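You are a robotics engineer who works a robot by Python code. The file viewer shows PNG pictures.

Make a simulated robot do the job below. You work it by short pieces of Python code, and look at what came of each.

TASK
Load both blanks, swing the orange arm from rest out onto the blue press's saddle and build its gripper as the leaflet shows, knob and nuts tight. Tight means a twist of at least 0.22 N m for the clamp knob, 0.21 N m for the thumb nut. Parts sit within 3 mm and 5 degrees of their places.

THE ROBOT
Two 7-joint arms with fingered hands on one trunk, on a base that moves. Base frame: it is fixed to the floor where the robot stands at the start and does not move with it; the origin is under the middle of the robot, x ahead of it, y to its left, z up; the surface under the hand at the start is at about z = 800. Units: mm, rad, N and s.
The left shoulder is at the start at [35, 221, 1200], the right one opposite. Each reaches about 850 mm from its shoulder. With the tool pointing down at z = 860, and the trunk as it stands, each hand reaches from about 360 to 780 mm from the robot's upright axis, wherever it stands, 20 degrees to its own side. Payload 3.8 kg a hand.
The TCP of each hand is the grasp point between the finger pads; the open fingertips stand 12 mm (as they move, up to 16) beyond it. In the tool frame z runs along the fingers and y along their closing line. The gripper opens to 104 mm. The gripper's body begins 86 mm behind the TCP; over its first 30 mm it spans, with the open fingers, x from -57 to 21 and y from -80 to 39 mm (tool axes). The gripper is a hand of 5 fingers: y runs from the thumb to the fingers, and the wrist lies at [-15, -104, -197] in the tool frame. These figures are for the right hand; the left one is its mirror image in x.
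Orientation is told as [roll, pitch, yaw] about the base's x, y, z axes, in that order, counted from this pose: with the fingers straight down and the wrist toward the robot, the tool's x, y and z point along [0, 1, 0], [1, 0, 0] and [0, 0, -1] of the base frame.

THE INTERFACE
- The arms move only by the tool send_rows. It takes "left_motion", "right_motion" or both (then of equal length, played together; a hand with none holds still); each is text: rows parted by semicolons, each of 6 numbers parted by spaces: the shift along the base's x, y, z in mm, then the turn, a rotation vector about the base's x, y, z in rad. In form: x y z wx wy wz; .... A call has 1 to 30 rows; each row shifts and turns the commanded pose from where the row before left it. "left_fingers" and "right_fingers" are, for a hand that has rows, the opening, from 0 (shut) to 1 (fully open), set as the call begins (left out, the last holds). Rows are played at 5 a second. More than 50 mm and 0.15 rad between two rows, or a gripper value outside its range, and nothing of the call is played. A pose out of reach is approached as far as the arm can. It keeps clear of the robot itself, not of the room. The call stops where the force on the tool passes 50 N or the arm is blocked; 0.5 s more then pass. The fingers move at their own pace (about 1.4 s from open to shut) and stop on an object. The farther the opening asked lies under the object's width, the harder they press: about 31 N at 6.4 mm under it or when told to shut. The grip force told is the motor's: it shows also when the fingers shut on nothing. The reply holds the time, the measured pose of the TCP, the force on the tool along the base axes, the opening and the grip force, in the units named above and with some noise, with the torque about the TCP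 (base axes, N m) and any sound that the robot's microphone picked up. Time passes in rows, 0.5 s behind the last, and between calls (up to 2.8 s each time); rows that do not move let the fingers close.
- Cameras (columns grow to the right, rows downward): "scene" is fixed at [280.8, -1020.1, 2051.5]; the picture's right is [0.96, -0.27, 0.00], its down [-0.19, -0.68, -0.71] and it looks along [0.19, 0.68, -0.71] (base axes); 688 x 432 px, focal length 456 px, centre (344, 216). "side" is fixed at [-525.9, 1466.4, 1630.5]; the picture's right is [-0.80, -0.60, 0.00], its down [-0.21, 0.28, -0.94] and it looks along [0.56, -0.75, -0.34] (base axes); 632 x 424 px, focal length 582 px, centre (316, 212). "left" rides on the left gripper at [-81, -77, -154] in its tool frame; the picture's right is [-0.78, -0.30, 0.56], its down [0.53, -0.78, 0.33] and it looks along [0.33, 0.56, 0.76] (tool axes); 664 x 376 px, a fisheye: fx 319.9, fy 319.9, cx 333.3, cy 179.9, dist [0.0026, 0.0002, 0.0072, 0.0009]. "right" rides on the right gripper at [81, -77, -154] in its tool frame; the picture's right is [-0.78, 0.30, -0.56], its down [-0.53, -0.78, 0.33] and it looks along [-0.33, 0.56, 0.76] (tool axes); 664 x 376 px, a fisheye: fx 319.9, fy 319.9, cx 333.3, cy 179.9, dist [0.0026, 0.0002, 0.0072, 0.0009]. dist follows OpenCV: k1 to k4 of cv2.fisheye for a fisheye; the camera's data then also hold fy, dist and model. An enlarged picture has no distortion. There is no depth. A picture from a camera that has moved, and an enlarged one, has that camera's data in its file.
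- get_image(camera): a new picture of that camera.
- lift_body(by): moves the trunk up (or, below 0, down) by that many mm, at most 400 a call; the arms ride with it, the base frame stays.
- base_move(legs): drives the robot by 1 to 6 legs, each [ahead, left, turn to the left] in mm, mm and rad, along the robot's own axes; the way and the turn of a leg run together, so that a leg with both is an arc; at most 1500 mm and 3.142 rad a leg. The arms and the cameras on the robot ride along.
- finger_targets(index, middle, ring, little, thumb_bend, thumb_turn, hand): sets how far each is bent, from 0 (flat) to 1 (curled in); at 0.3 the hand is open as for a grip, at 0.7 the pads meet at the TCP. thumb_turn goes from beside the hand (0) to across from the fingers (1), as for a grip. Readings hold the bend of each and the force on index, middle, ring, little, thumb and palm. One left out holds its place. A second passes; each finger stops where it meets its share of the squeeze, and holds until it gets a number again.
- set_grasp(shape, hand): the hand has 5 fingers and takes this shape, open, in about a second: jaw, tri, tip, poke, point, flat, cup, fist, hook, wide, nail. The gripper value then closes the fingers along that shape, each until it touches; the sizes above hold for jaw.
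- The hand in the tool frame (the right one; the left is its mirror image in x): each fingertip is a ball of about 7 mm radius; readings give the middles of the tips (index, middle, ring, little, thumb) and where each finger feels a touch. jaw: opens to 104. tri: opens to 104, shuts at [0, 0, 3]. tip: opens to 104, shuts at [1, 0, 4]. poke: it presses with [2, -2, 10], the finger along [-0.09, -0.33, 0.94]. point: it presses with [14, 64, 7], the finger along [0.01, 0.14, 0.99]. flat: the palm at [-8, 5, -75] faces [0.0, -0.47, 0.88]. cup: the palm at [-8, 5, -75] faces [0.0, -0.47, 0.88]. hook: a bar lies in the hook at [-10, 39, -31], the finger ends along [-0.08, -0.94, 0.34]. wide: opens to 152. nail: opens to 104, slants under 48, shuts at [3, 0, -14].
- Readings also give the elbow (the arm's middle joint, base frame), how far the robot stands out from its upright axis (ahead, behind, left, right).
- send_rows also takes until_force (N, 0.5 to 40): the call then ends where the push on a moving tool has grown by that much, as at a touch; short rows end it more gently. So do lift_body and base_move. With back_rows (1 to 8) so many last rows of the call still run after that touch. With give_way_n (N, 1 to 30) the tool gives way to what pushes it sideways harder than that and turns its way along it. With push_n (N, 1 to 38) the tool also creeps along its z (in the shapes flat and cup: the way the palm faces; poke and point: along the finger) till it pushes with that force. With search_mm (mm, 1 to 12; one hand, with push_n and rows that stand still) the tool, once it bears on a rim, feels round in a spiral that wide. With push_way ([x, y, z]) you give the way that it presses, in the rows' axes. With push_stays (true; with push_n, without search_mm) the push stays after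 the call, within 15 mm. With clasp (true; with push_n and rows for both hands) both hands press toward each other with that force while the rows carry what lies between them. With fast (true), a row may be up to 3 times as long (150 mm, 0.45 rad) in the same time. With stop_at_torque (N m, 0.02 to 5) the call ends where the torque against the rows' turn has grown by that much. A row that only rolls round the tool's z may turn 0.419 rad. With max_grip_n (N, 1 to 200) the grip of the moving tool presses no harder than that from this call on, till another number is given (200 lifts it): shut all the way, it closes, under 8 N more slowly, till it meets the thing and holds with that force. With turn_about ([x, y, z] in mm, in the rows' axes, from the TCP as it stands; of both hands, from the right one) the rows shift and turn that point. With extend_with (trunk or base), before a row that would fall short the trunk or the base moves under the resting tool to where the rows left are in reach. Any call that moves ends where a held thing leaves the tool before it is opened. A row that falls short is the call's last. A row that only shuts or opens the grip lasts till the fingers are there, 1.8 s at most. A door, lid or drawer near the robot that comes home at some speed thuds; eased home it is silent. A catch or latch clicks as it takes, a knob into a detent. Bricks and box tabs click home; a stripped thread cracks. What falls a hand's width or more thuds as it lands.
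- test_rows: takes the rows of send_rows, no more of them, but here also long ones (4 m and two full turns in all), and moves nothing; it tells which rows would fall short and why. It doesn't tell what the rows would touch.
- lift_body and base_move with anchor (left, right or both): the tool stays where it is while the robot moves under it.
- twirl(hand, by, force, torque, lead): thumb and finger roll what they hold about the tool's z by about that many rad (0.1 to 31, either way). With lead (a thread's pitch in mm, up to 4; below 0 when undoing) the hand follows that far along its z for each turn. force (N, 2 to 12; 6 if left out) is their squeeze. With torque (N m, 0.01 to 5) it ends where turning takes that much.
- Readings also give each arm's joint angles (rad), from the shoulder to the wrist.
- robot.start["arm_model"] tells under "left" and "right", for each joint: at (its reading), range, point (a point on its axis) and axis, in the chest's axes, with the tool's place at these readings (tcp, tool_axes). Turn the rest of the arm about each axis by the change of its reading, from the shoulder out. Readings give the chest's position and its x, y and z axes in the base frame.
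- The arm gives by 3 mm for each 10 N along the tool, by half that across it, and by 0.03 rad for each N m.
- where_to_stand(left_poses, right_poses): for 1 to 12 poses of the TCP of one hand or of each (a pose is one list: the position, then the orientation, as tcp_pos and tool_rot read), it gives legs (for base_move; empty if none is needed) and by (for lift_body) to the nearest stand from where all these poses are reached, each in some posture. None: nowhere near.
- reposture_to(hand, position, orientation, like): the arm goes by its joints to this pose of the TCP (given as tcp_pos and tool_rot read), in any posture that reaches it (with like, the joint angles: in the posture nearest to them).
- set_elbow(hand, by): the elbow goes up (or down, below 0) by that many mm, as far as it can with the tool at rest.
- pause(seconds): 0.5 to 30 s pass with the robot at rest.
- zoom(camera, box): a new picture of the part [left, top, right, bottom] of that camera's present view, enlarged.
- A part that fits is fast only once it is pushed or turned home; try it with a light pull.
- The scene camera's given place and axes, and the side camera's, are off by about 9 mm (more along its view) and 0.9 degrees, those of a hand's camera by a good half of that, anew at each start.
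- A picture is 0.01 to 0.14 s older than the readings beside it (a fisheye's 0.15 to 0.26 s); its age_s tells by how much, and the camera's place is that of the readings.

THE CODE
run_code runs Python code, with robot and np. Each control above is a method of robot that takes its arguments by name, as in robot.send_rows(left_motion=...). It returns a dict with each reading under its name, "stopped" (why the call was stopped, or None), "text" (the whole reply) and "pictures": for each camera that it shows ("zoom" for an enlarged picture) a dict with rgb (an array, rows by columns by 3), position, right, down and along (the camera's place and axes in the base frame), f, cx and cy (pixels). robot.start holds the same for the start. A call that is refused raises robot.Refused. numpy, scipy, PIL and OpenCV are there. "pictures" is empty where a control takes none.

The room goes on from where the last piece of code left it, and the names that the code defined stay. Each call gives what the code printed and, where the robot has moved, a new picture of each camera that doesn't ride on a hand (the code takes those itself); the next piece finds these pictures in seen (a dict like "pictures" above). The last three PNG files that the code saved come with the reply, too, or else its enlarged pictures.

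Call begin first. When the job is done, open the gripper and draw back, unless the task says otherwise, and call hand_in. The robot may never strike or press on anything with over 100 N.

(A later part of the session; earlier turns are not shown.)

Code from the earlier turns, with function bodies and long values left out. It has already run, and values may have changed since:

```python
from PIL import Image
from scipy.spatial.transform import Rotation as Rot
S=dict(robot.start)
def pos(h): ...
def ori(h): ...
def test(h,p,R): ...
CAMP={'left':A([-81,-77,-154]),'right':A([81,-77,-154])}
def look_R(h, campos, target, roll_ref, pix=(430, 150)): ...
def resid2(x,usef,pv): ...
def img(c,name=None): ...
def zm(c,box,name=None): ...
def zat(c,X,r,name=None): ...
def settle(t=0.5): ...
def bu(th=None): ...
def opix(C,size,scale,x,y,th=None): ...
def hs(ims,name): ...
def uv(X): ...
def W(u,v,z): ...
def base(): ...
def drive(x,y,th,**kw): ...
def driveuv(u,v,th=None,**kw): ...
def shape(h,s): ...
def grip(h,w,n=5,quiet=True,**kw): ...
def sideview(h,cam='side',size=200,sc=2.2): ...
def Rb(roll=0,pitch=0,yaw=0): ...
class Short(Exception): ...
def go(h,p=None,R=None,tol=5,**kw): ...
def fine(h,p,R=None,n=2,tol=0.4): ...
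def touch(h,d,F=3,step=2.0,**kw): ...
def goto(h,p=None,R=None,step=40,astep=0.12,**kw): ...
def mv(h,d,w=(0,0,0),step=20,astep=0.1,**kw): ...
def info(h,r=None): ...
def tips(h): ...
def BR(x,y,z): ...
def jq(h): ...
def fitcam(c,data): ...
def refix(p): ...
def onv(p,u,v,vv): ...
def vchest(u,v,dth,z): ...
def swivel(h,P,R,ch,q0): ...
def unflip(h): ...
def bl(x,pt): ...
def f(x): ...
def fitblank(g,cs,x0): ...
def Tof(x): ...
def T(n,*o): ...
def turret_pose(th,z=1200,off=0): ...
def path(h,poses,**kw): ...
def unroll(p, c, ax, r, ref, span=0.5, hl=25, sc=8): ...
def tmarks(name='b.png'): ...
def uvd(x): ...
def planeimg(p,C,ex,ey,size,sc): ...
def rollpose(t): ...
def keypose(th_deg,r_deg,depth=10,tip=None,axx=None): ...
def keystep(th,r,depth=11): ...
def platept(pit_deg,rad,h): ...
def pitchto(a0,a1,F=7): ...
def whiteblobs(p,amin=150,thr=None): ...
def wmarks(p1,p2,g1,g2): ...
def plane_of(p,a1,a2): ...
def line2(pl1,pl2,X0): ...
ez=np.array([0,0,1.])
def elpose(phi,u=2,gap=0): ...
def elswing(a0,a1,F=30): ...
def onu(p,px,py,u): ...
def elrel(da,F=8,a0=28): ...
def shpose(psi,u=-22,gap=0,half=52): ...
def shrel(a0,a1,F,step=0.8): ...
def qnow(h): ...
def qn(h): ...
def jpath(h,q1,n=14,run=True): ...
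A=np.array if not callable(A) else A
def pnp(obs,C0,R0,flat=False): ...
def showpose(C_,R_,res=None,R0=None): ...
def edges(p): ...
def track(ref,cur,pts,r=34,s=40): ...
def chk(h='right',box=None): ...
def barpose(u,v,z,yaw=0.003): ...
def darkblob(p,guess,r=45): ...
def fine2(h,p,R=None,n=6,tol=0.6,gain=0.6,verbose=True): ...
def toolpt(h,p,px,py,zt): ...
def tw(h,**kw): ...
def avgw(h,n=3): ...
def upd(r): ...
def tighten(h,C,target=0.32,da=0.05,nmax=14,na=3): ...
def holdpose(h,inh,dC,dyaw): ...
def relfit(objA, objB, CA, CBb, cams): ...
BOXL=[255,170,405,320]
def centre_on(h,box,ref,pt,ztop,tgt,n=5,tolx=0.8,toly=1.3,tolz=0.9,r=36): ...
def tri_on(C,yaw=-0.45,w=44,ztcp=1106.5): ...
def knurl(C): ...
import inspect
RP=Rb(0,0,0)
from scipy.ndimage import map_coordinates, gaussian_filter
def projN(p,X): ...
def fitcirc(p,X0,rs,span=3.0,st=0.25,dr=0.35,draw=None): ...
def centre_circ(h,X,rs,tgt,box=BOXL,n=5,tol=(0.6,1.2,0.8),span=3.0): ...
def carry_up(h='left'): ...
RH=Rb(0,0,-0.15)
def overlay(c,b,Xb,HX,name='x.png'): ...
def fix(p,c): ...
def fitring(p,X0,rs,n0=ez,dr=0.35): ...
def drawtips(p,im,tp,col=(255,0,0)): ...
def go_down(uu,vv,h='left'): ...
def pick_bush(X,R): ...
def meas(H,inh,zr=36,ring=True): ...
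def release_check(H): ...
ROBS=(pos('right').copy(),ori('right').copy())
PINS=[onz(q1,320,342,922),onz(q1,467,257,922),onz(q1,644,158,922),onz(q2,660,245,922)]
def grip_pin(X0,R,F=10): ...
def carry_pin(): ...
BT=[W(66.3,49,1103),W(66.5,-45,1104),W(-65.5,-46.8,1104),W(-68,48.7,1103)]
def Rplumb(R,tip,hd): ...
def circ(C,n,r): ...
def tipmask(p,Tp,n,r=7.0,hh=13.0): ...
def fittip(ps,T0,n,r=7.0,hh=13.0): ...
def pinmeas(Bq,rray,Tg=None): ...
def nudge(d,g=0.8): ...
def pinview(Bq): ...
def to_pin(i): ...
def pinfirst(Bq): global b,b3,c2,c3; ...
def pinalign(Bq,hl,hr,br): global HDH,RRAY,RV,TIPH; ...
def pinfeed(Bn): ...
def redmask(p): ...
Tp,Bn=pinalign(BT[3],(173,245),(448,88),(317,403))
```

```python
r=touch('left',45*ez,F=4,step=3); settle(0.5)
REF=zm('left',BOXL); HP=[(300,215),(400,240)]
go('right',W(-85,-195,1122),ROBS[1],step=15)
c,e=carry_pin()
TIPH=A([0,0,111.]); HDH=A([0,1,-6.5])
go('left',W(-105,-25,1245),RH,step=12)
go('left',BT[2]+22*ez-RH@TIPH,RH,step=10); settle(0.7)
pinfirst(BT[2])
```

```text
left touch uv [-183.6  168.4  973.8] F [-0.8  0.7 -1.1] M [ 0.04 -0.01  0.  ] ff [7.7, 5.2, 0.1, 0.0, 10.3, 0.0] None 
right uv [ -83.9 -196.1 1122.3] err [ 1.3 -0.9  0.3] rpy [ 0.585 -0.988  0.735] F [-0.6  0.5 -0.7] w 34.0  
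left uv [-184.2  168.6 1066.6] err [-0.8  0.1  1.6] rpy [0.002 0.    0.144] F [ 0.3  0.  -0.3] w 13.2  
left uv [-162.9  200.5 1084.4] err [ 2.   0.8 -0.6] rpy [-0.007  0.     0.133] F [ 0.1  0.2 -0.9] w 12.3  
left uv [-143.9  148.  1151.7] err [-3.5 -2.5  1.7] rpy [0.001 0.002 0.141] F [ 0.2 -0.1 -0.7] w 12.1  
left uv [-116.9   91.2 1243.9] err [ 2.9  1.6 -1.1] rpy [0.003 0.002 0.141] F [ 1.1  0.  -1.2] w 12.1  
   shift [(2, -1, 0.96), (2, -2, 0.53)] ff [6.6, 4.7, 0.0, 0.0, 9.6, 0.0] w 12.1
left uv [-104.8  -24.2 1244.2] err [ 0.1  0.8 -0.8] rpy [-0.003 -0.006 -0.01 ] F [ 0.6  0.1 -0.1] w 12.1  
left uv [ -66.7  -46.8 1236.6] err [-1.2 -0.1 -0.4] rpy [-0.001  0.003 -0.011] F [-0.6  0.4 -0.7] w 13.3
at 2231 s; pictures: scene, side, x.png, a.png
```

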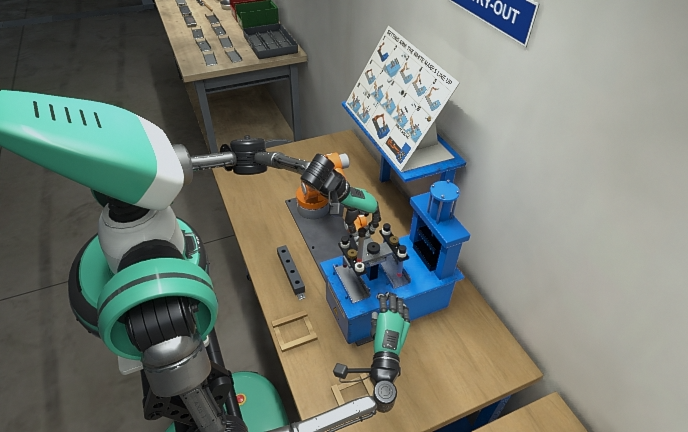

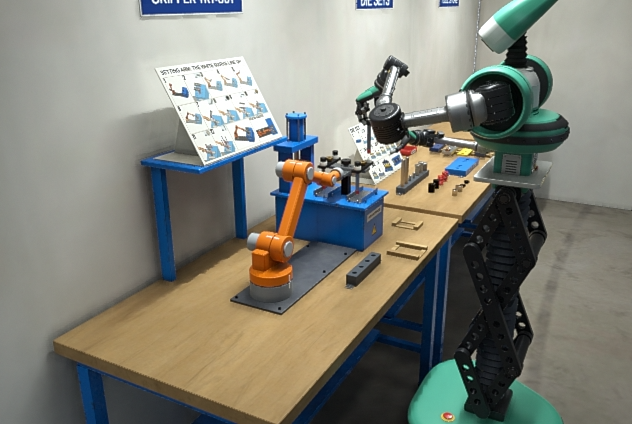

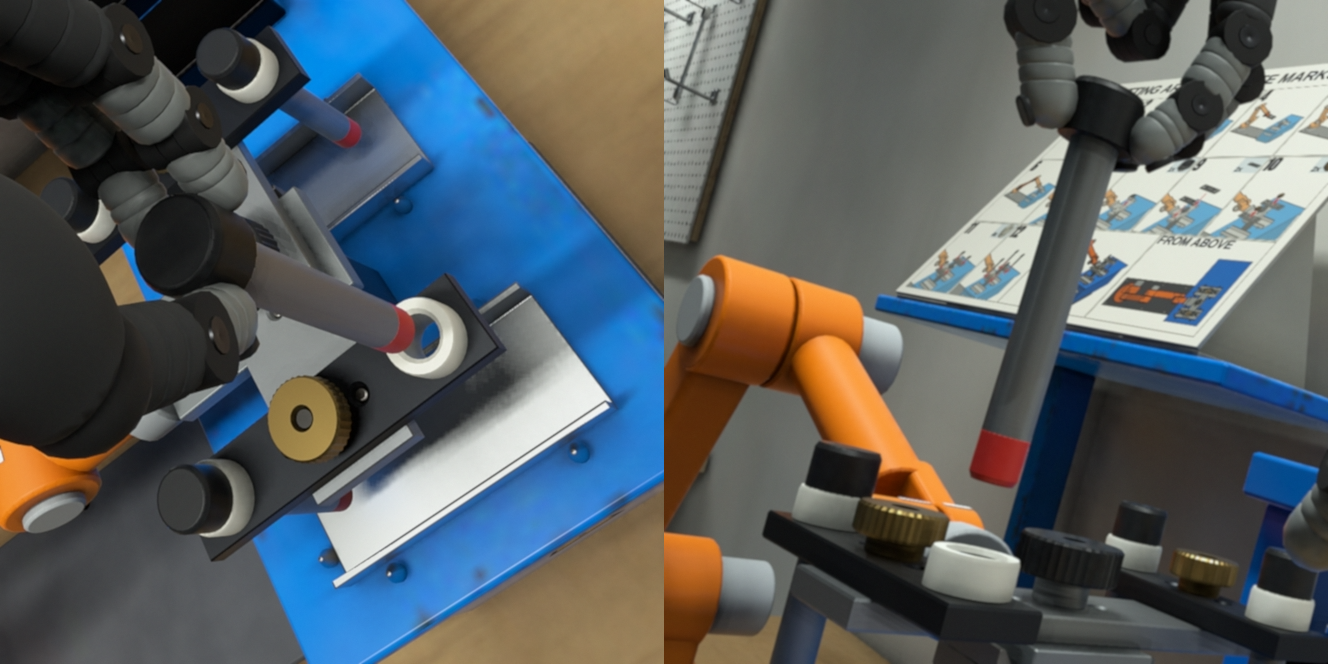

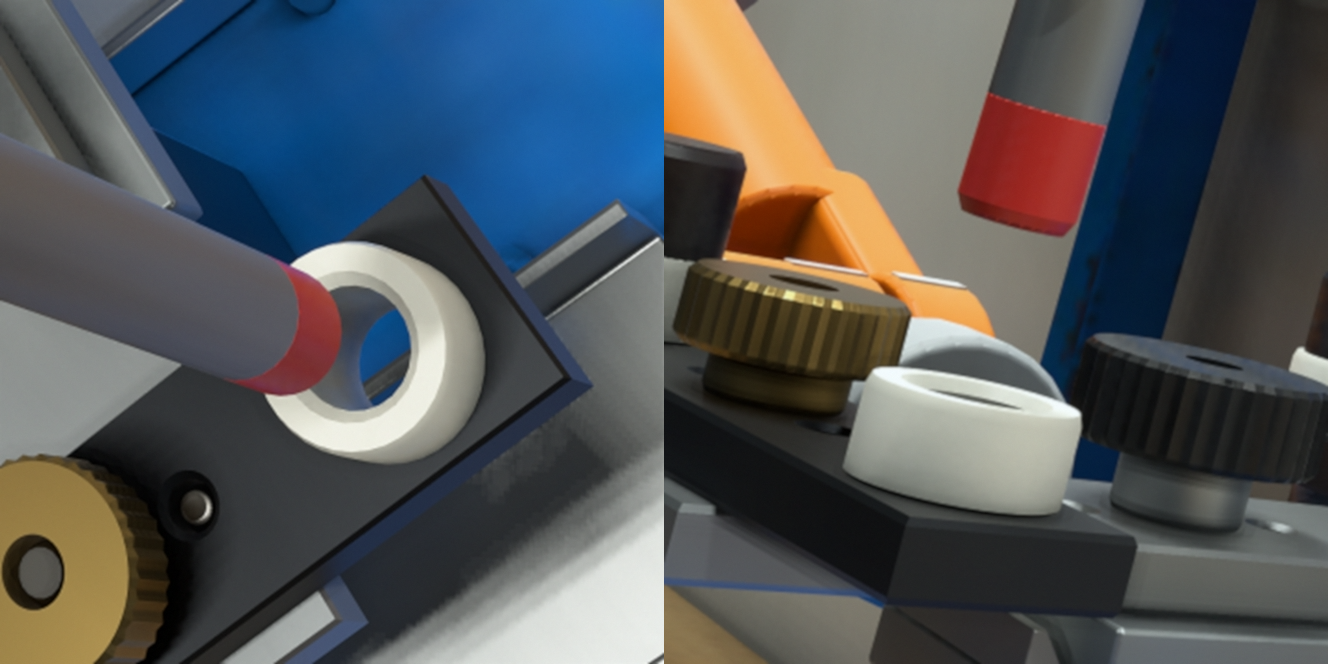

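```python
Tp,Bn=pinalign(BT[2],(176,244),(447,86),(310,391))
```

```text
head [ -67.7  -48.1 1245.2] [0.7, 0.7]
bush [ -67.   -45.8 1105.7] [0.1, 0.1]
tip [ -68.9  -46.3 1127.5] 0.34 len 117.8 lean [  1.2  -1.8 117.8]
left uv [ -65.2  -46.3 1219.7] err [ 1.1 -1.8 -0. ] rpy [-0.012 -0.007 -0.01 ] F [0.3 0.9 0. ] w 13.3  
tip [ -67.1  -47.3 1110.5] 0.24 bush [ -66.9  -46.8 1105.9] [0.4, 0.4] 11.4 bush-tip [ 0.2  0.5 -4.6] F [0.4, 0.0, -0.6] [5.9, 4.6, 0.1, 0.1, 9.9, 0.1]
at 2233 s; pictures: scene, side, x.png
```

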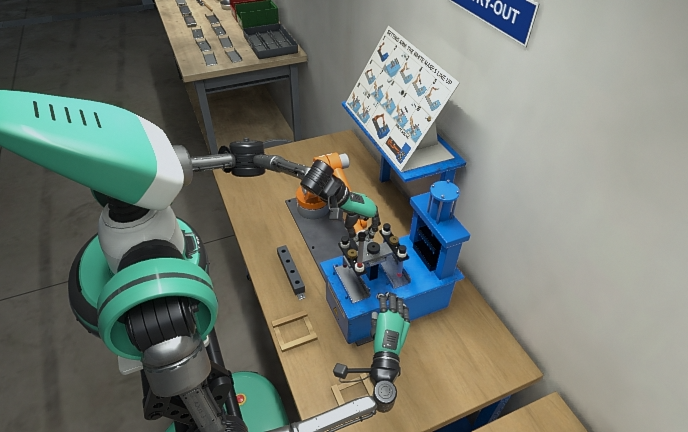

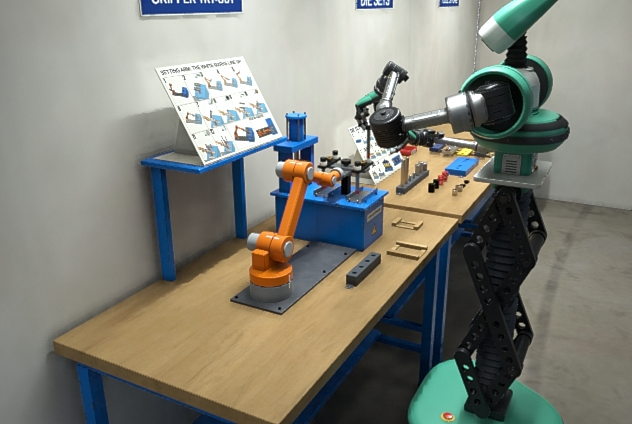

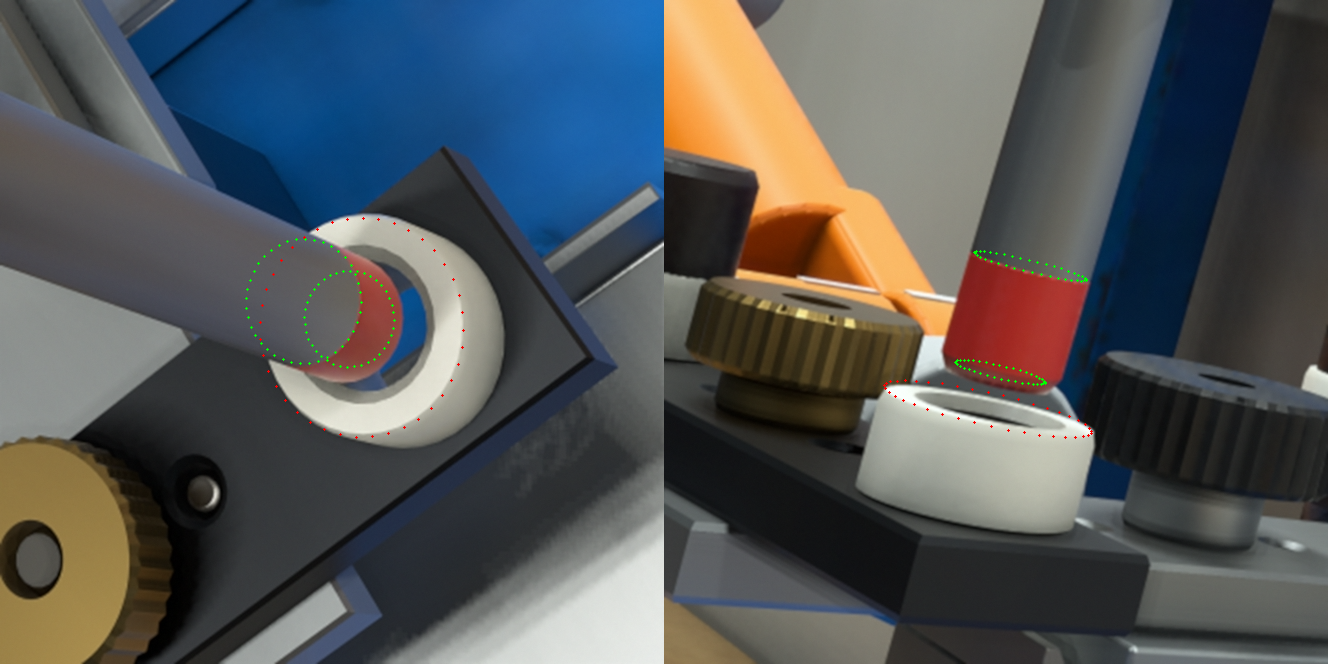

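```python
ok=pinfeed(Bn)
```

```text
left touch uv [ -63.9  -45.1 1204.8] F [ 0.4 -0.8 -0.7] M [-0.01 -0.04  0.02] ff [8.2, 6.9, 0.1, 0.1, 10.2, 0.1] None 
left touch uv [ -65.2  -45.  1170.1] F [ 0.5  0.6 -1.1] M [-0.01  0.   -0.02] ff [7.0, 6.0, 0.1, 0.0, 9.8, 0.0] None 
left touch uv [ -66.5  -44.9 1137.2] F [-0.3 -0.6 -0.8] M [-0.01  0.    0.02] ff [6.5, 4.9, 0.0, 0.0, 9.7, 0.0] None 
left touch uv [ -65.2  -45.7 1115.8] F [ 0.  -0.9  1.2] M [ 0.   -0.05  0.02] ff [6.9, 6.8, 0.0, 0.0, 9.9, 0.0] stopped in row 24 (left hand): the force on the tool changed by as much as was asked; the commanded pose now lies on the row's line, as far along as the tool got stopped in row 24 (left hand): the force on the tool changed by as much as was asked; the commanded pose now lies on the row's line, as far along as the tool got
head top z 1124.5475178231268
[ -65.2  -45.7 1115.8] (array([0.  , 0.2 , 0.75]), array([-0.005, -0.04 ,  0.015])) [6.9, 6.7, 0.0, 0.0, 9.9, 0.0] 13.2
NOT HOME
at 2251 s; pictures: scene, side, x.png
```

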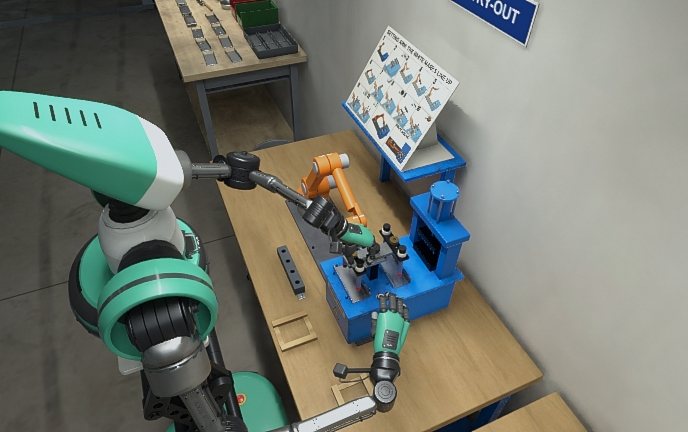

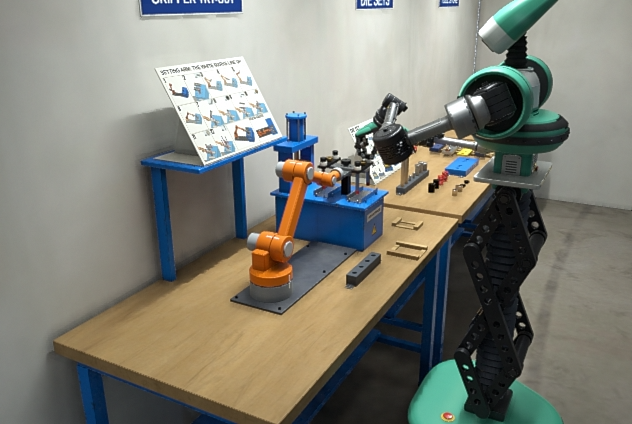

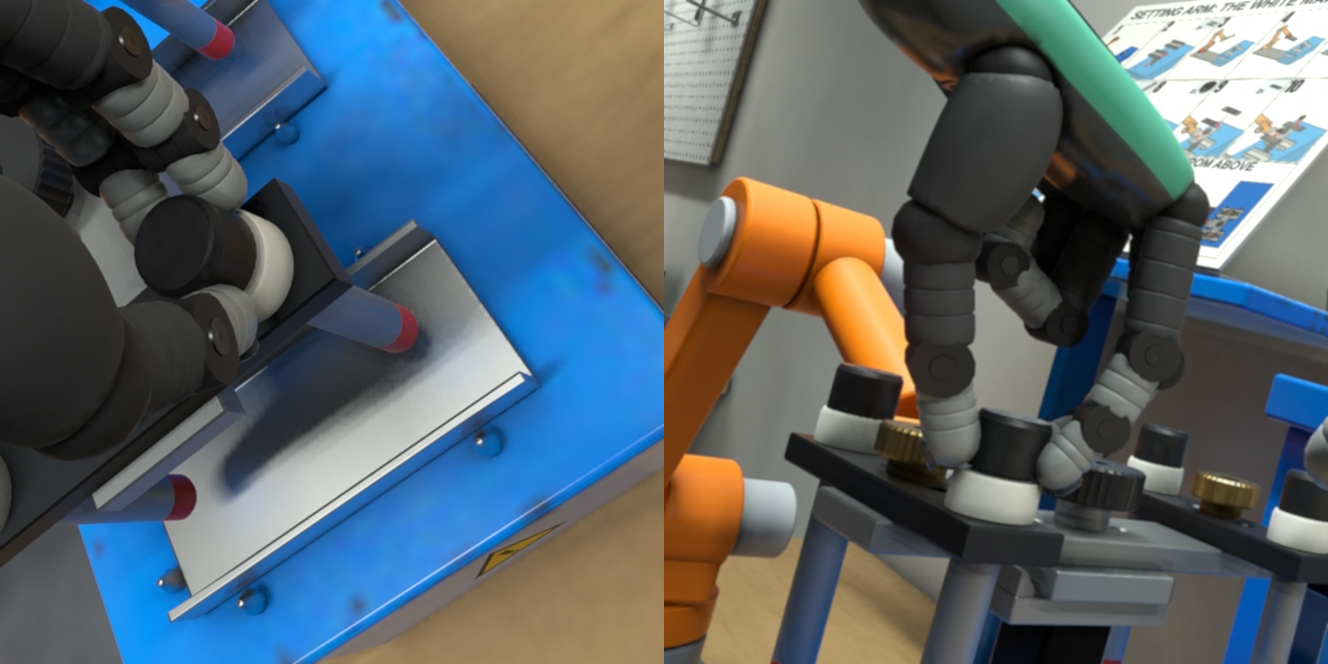

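```python
grip('left',36,n=5,max_grip_n=6); settle(0.5)
go('left',pos('left')+45*ez,step=6)
go('left',W(-90,20,1230),RH,step=20); settle(0.7)
b=zat('right',W(0,0,1060),120,'a.png'); b2=zat('right',W(0,-40,1066),45,'b.png'); c=zat('left',W(0,0,1090),120,'c.png')
```

```text
left uv [ -65.9  -46.1 1161.7] err [ 0.6 -0.4  1.2] rpy [-0.012 -0.007 -0.011] F [0.4 0.4 0.2] w 35.3  
left uv [ -90.    19.7 1227.6] err [ 0.  -0.3 -2.4] rpy [-0.003  0.    -0.009] F [ 1.  -0.7  0.2] w 35.3
at 2258 s; pictures: scene, side, a.png, b.png, c.png
```

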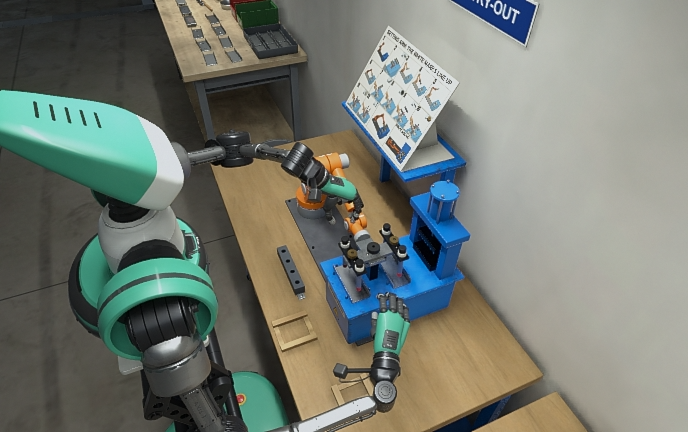

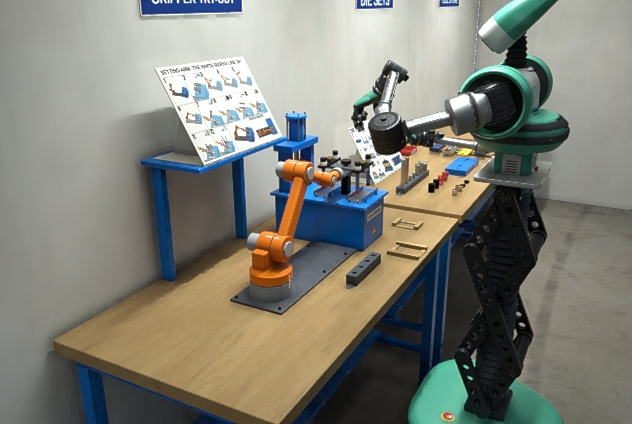

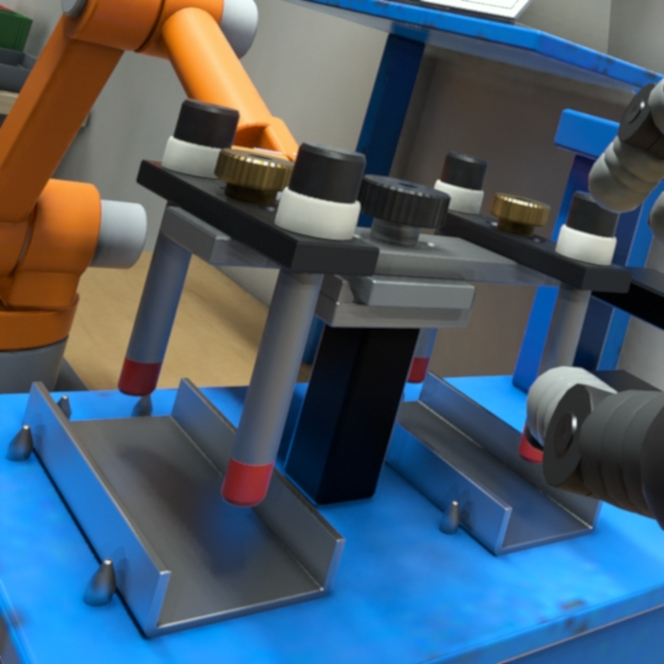

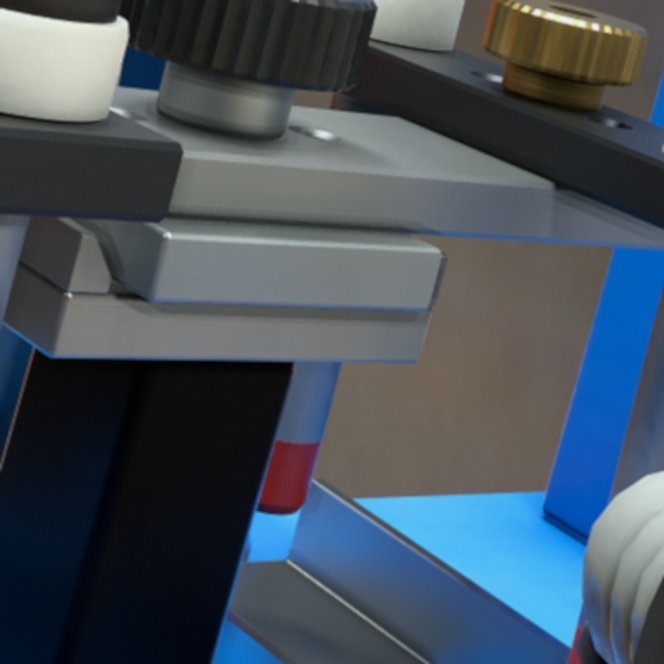

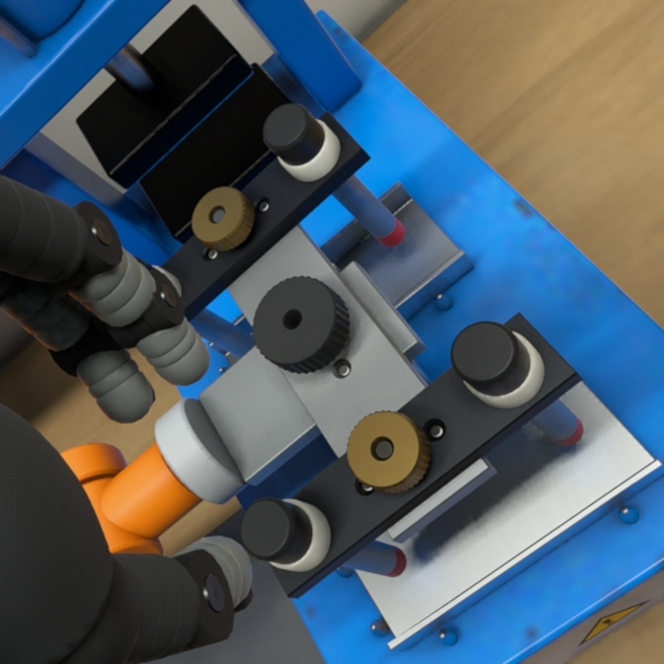

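```python
a=zat('side',W(0,365,1175),40); t=zat('side',W(-66,513,860),40); s=zat('side',W(0,500,975),40); w=zat('side',W(0,137,1100),35)
Image.fromarray(np.vstack([np.hstack([a['rgb'],t['rgb']]),np.hstack([s['rgb'],w['rgb']])])).save('a.png')
p=img('right','b.png'); pl=img('left','c.png')
```

```text
at 2258 s; pictures: a.png, b.png, c.png
```

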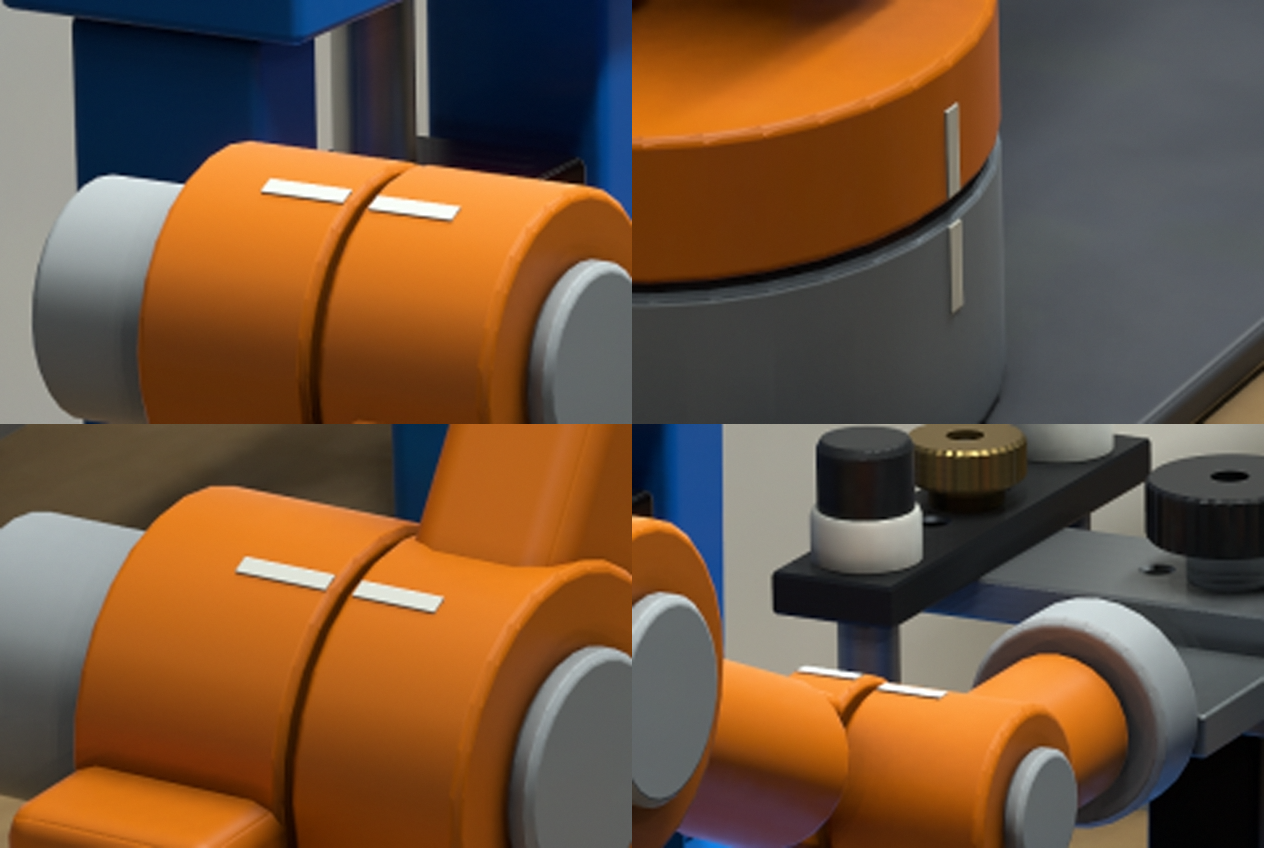

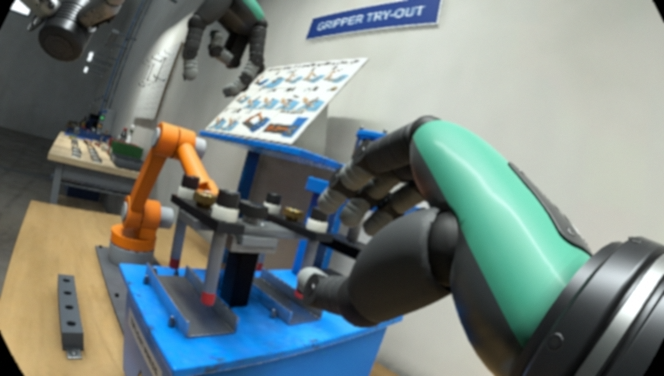

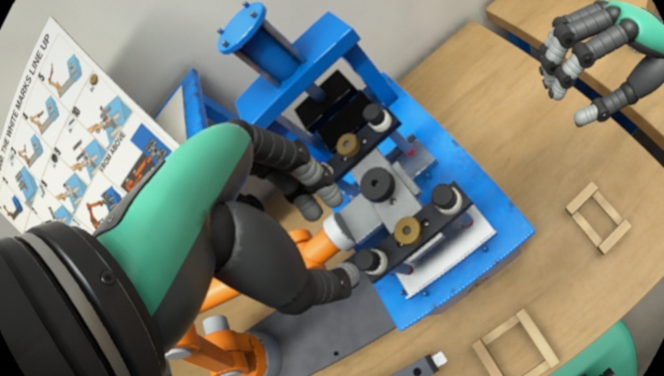

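```python
go('left',W(-30,120,1260),Rb(0,-0.45,0.3),step=20)
go('left',W(20,230,1300),Rb(0,-0.7,0.45),step=20); settle(0.7)
pl=img('left','c.png')
print(uv(pl['position']))
```

```text
left uv [ -29.9  121.6 1262.7] err [-0.1  1.6  2.7] rpy [ 0.007 -0.448  0.441] F [-0.1  0.6  0.2] w 35.3  
left uv [  19.9  227.1 1297.8] err [ 0.3 -2.8 -2.2] rpy [-0.002 -0.698  0.585] F [-0.6  0.4  0.7] w 35.3  
[ -92.069   82.797 1366.074]
at 2263 s; pictures: scene, side, c.png
```

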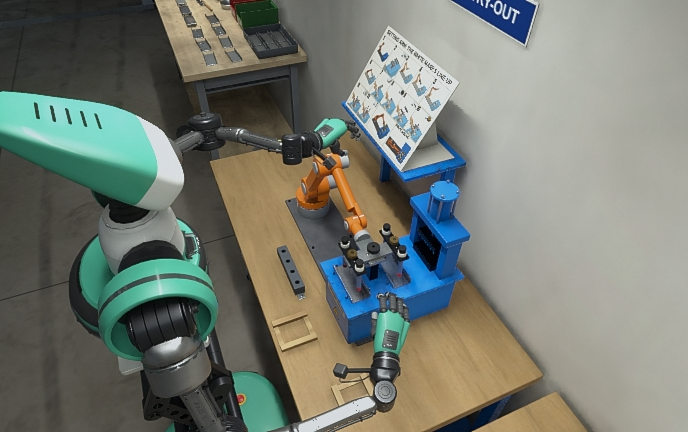

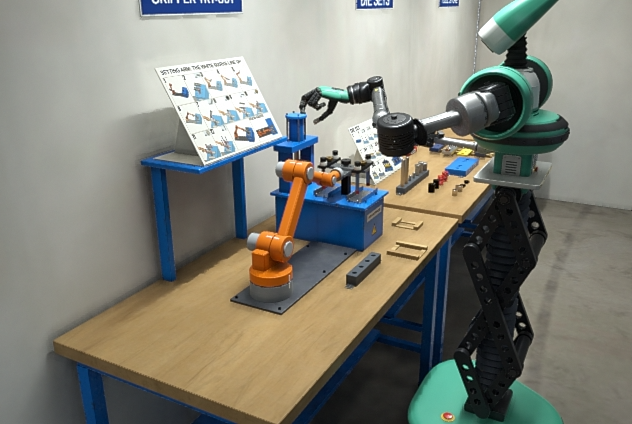

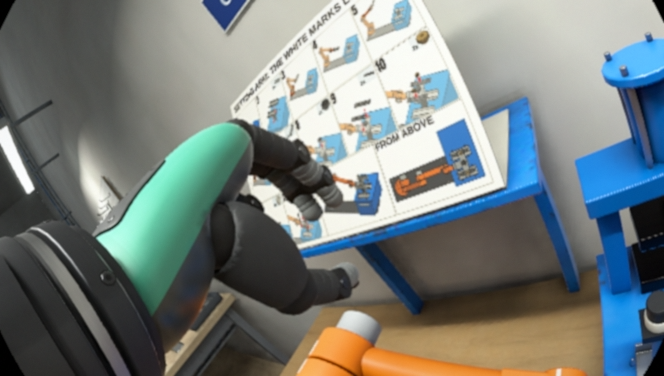

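```python
cam=pos('left')+ori('left')@CAMP['left']; Rr=Rot.from_rotvec([0,0,0.3]).as_matrix()@ori('left')
go('left',cam+W(30,60,0)-W(0,0,0)-Rr@CAMP['left'],Rr,step=20); settle(0.7)
pl=img('left','c.png')
```

```text
left uv [   4.5  312.9 1297.7] err [ 1.1  0.5 -0.1] rpy [-0.006 -0.704  0.887] F [ 0.5  0.3 -1. ] w 35.3
at 2265 s; pictures: scene, side, c.png
```

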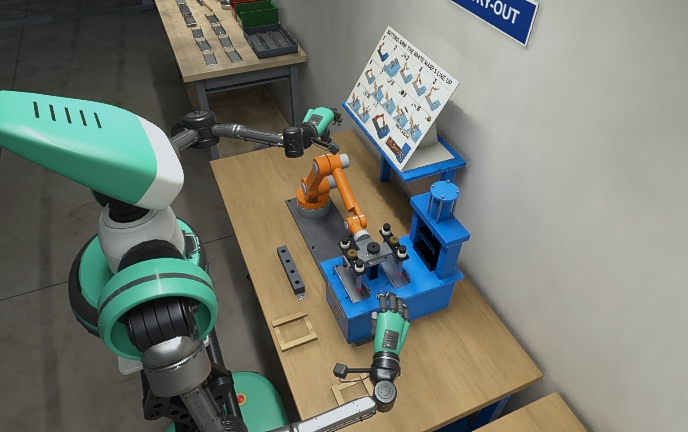

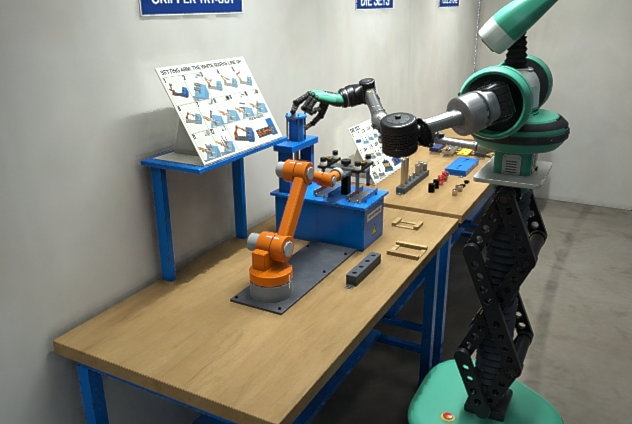

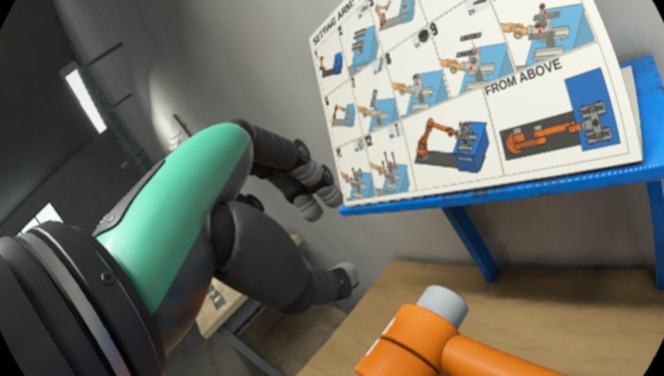

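```python
a=zm('left',[430,105,500,175],'a.png'); b=zm('left',[555,80,635,160],'b.png'); c=zm('left',[325,10,395,80]); d=zm('left',[340,130,420,210]); hs([c['rgb'],d['rgb']],'c.png')
```

```text
at 2265 s; pictures: a.png, b.png, c.png
```

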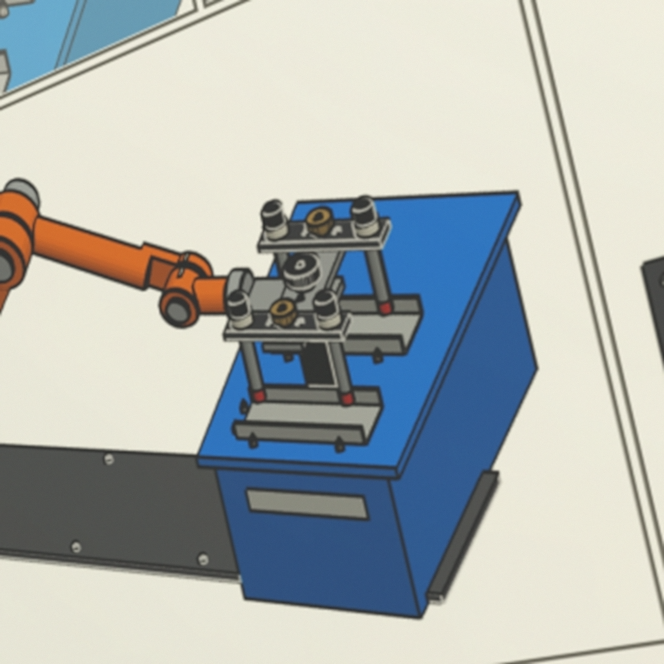

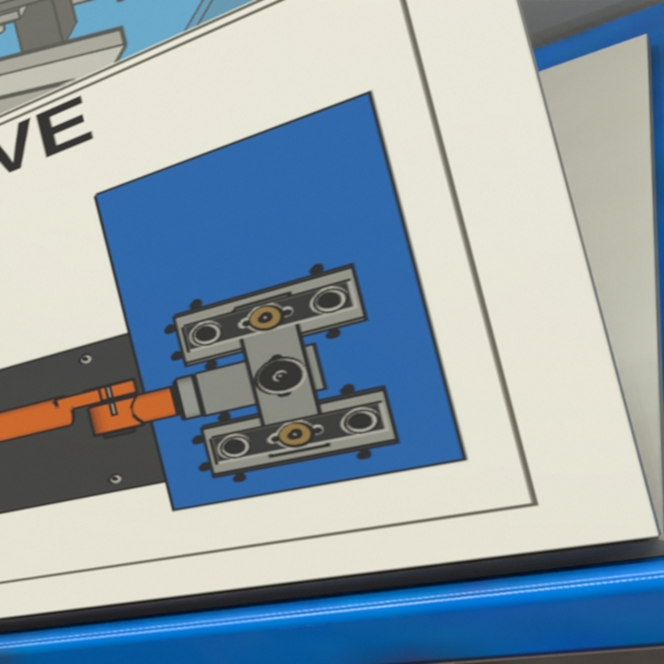

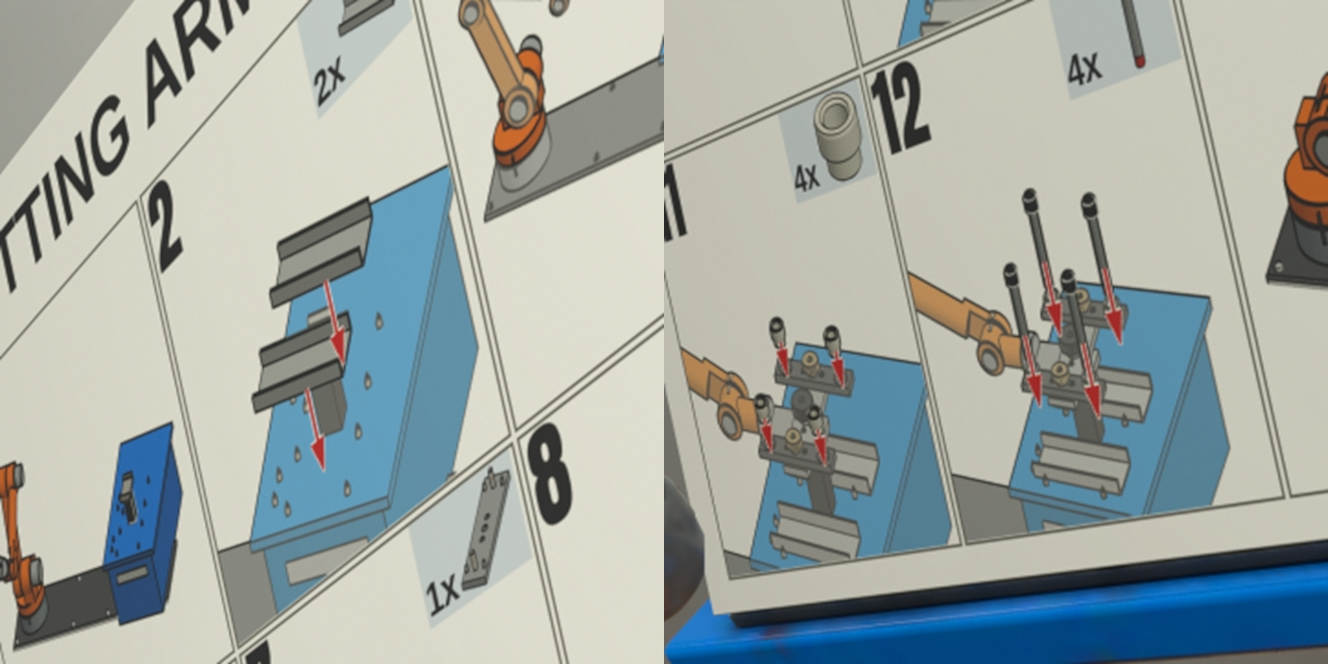

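```python
go('left',W(-30,200,1290),Rb(0,-0.55,0.4),step=20)
go('left',W(-90,60,1230),Rb(0,0,-0.1),step=20)
go('left',W(-150,110,1150),RP,step=25)
go('left',W(-185,190,1045),RP,step=25)
go('left',W(-225,400,1010),RP,step=35)
P,R=look_R('right',W(-25,-400,1110),W(0,-35,1066),Rb(0.3,-0.8,0.9),pix=(200,200)); print(uv(P))
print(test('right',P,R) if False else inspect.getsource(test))
```

```text
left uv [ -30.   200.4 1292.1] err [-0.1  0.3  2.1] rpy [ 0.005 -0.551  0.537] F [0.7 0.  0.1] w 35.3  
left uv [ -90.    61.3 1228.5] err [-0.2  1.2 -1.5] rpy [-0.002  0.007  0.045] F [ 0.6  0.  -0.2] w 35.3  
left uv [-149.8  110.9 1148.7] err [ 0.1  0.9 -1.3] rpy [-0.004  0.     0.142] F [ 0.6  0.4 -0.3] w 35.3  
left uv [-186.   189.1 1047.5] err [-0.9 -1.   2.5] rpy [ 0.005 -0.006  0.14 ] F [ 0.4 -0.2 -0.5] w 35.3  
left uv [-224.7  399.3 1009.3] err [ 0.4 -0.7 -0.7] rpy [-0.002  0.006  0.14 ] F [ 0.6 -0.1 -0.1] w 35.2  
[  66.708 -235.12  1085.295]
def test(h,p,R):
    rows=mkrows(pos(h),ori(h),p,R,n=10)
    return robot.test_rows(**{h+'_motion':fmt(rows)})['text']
at 2275 s; pictures: scene, side
```

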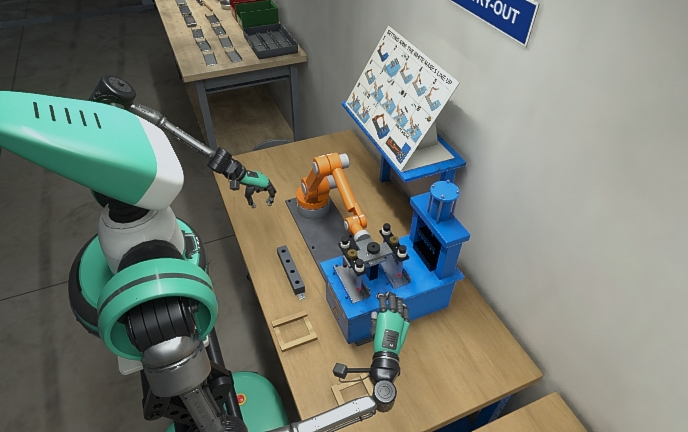

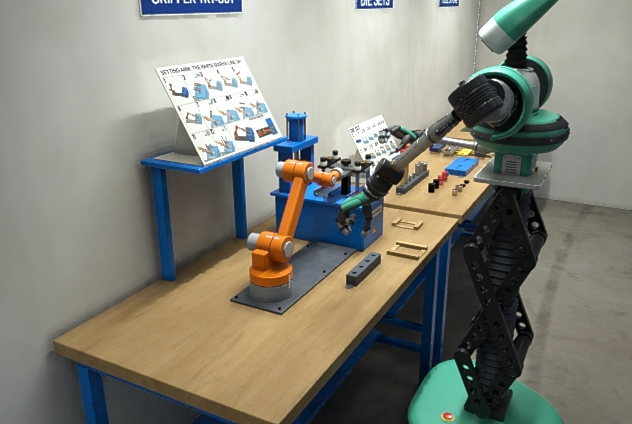

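```python
t=test('right',P,R); print(t)
if 'short' not in t or 'no row' in t.lower():
    go('right',W(-40,-245,1115),step=20)
    go('right',P,R,step=20); settle(0.7)
    b=zat('right',W(0,-35,1066),32,'a.png'); b2=zat('right',W(0,-35,1045),115,'b.png'); print(uv(b['position']))
```

```text
right hand would fall short: row 7, 8, 9, 10 (row 7: the arm is stretched; short by 10.0 mm and 0.017 rad; the last pose is in reach with the trunk moved by -300.0 mm; with extend_with the robot looks for a place from which the rows are in reach)
right fingertips at the last pose, as now bent (base frame): [[704.0, -423.0, 1107.0], [720.0, -423.0, 1102.0], [736.0, -425.0, 1099.0], [753.0, -434.0, 1101.0], [698.0, -447.0, 1063.0]]
at 2275 s; pictures: scene, side
```

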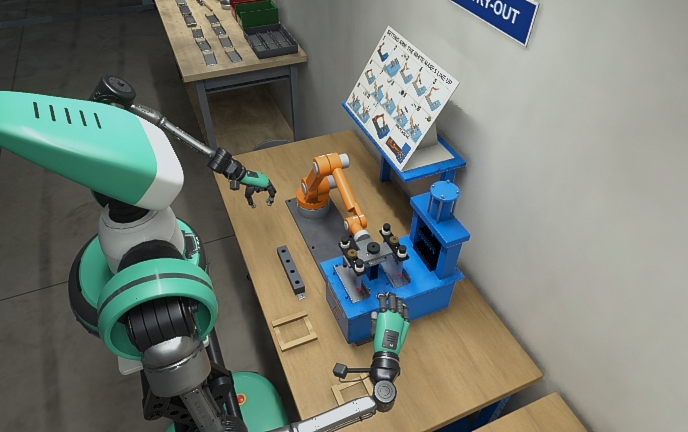

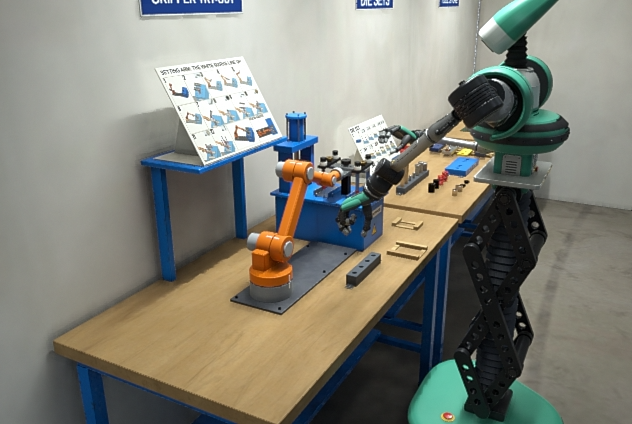

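```python
R=ROBS[1]
for cu in (-40,-70,-100):
    P=W(cu,-330,1130)-R@CAMP['right']; t=test('right',P,R); print(cu,uv(P).round(),t[:160])
    if 'would fall short' not in t: break
if 'would fall short' not in t:
    go('right',P,R,step=20); settle(0.7)
    b=zat('right',W(0,-35,1066),32,'a.png'); b2=zat('right',W(0,-35,1045),115,'b.png'); print(uv(b['position']))
```

```text
-40 [ 105. -211. 1099.] right hand would fall short: row 9, 10 (row 9: the arm is stretched; short by 7.0 mm and 0.0 rad; the last pose is in reach with the trunk moved by -150.0 mm; w
-70 [  75. -211. 1099.] every row is in reach
right fingertips at the last pose, as now bent (base frame): [[715.0, -399.0, 1120.0], [730.0, -404.0, 1115.0], [744.0, -412.0, 1112.0], [
right uv [  75.1 -209.  1099.2] err [-0.2  1.7  0.2] rpy [ 0.581 -0.989  0.741] F [-1.6 -0.6  0.1] w 34.0  
[ -64.275 -327.612 1131.201]
at 2278 s; pictures: scene, side, a.png, b.png
```

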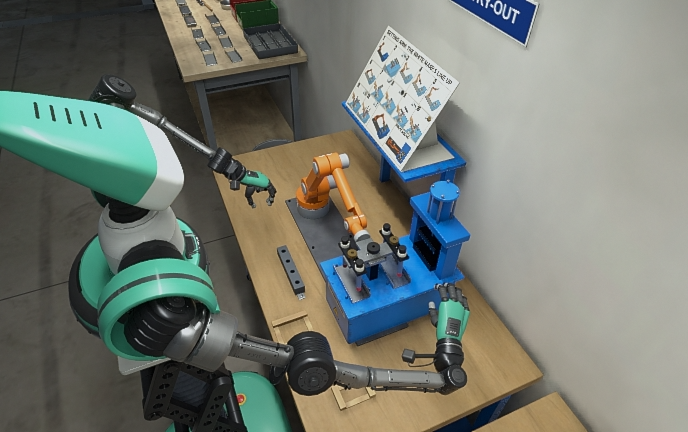

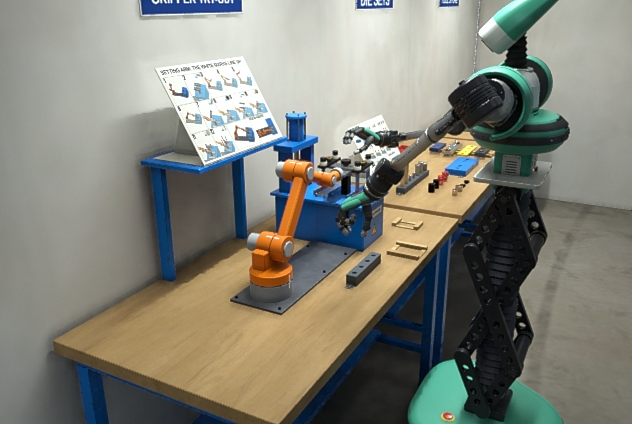

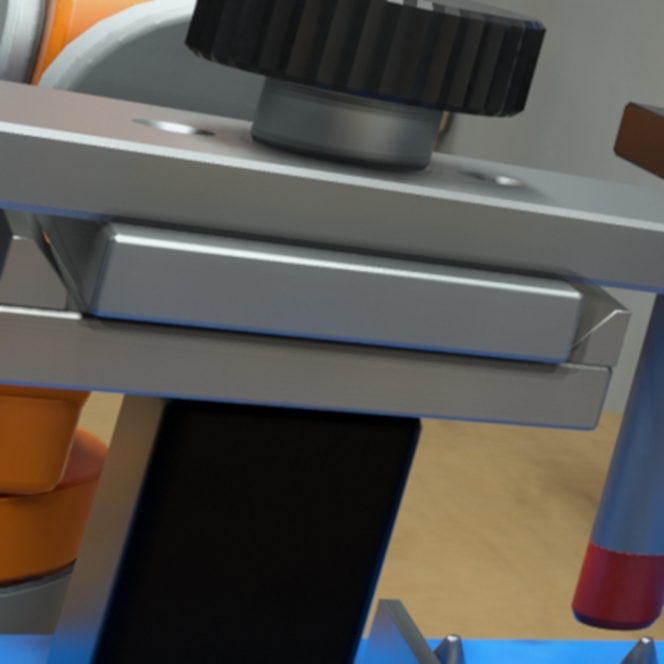

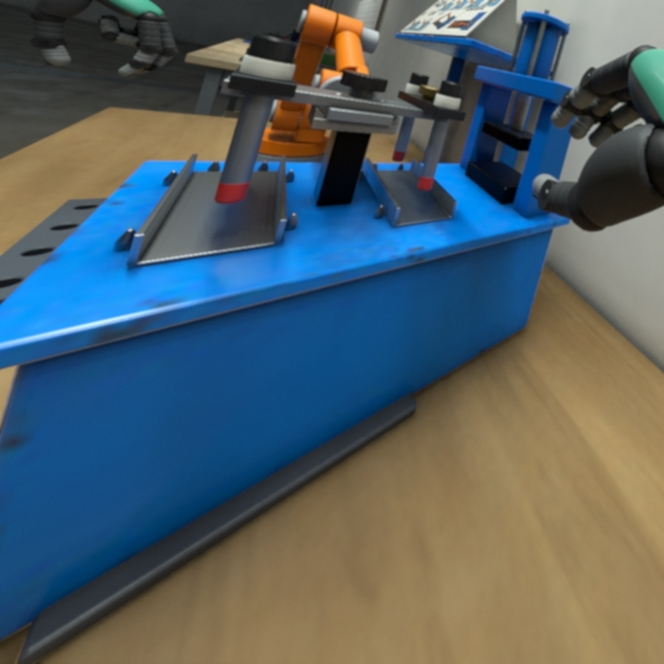

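```python
go('right',W(-85,-225,1120),step=25)
go('right',W(-200,-300,1070),Rb(0,-0.35,0.3),step=25)
driveuv(-760,-8)
shape('left','jaw'); grip('left',104,n=5); grip('right',104,n=5); settle(1.0)
print(uv(pos('left')),uv(pos('right')),S['left_width'],S['right_width'])
a=zat('scene',W(0,0,1050),150,'a.png'); b=zat('side',W(0,0,1040),130,'b.png')
```

```text
right uv [ -85.8 -227.4 1119.6] err [-0.4 -2.4 -0.4] rpy [ 0.585 -0.987  0.736] F [0.6 0.  0.3] w 34.0  
right uv [-200.9 -300.3 1070. ] err [-0.8 -0.4  0. ] rpy [-0.003 -0.352  0.438] F [ 0.1 -1.3  0. ] w 34.0  
base [-148.6   -331.8      0.141] uv [-762.525  -10.498    0.   ]  None
[-432.107  391.427 1009.1  ] [-418.616 -309.008 1069.9  ] 101.3 95.6
at 2294 s; pictures: scene, side, a.png, b.png
```

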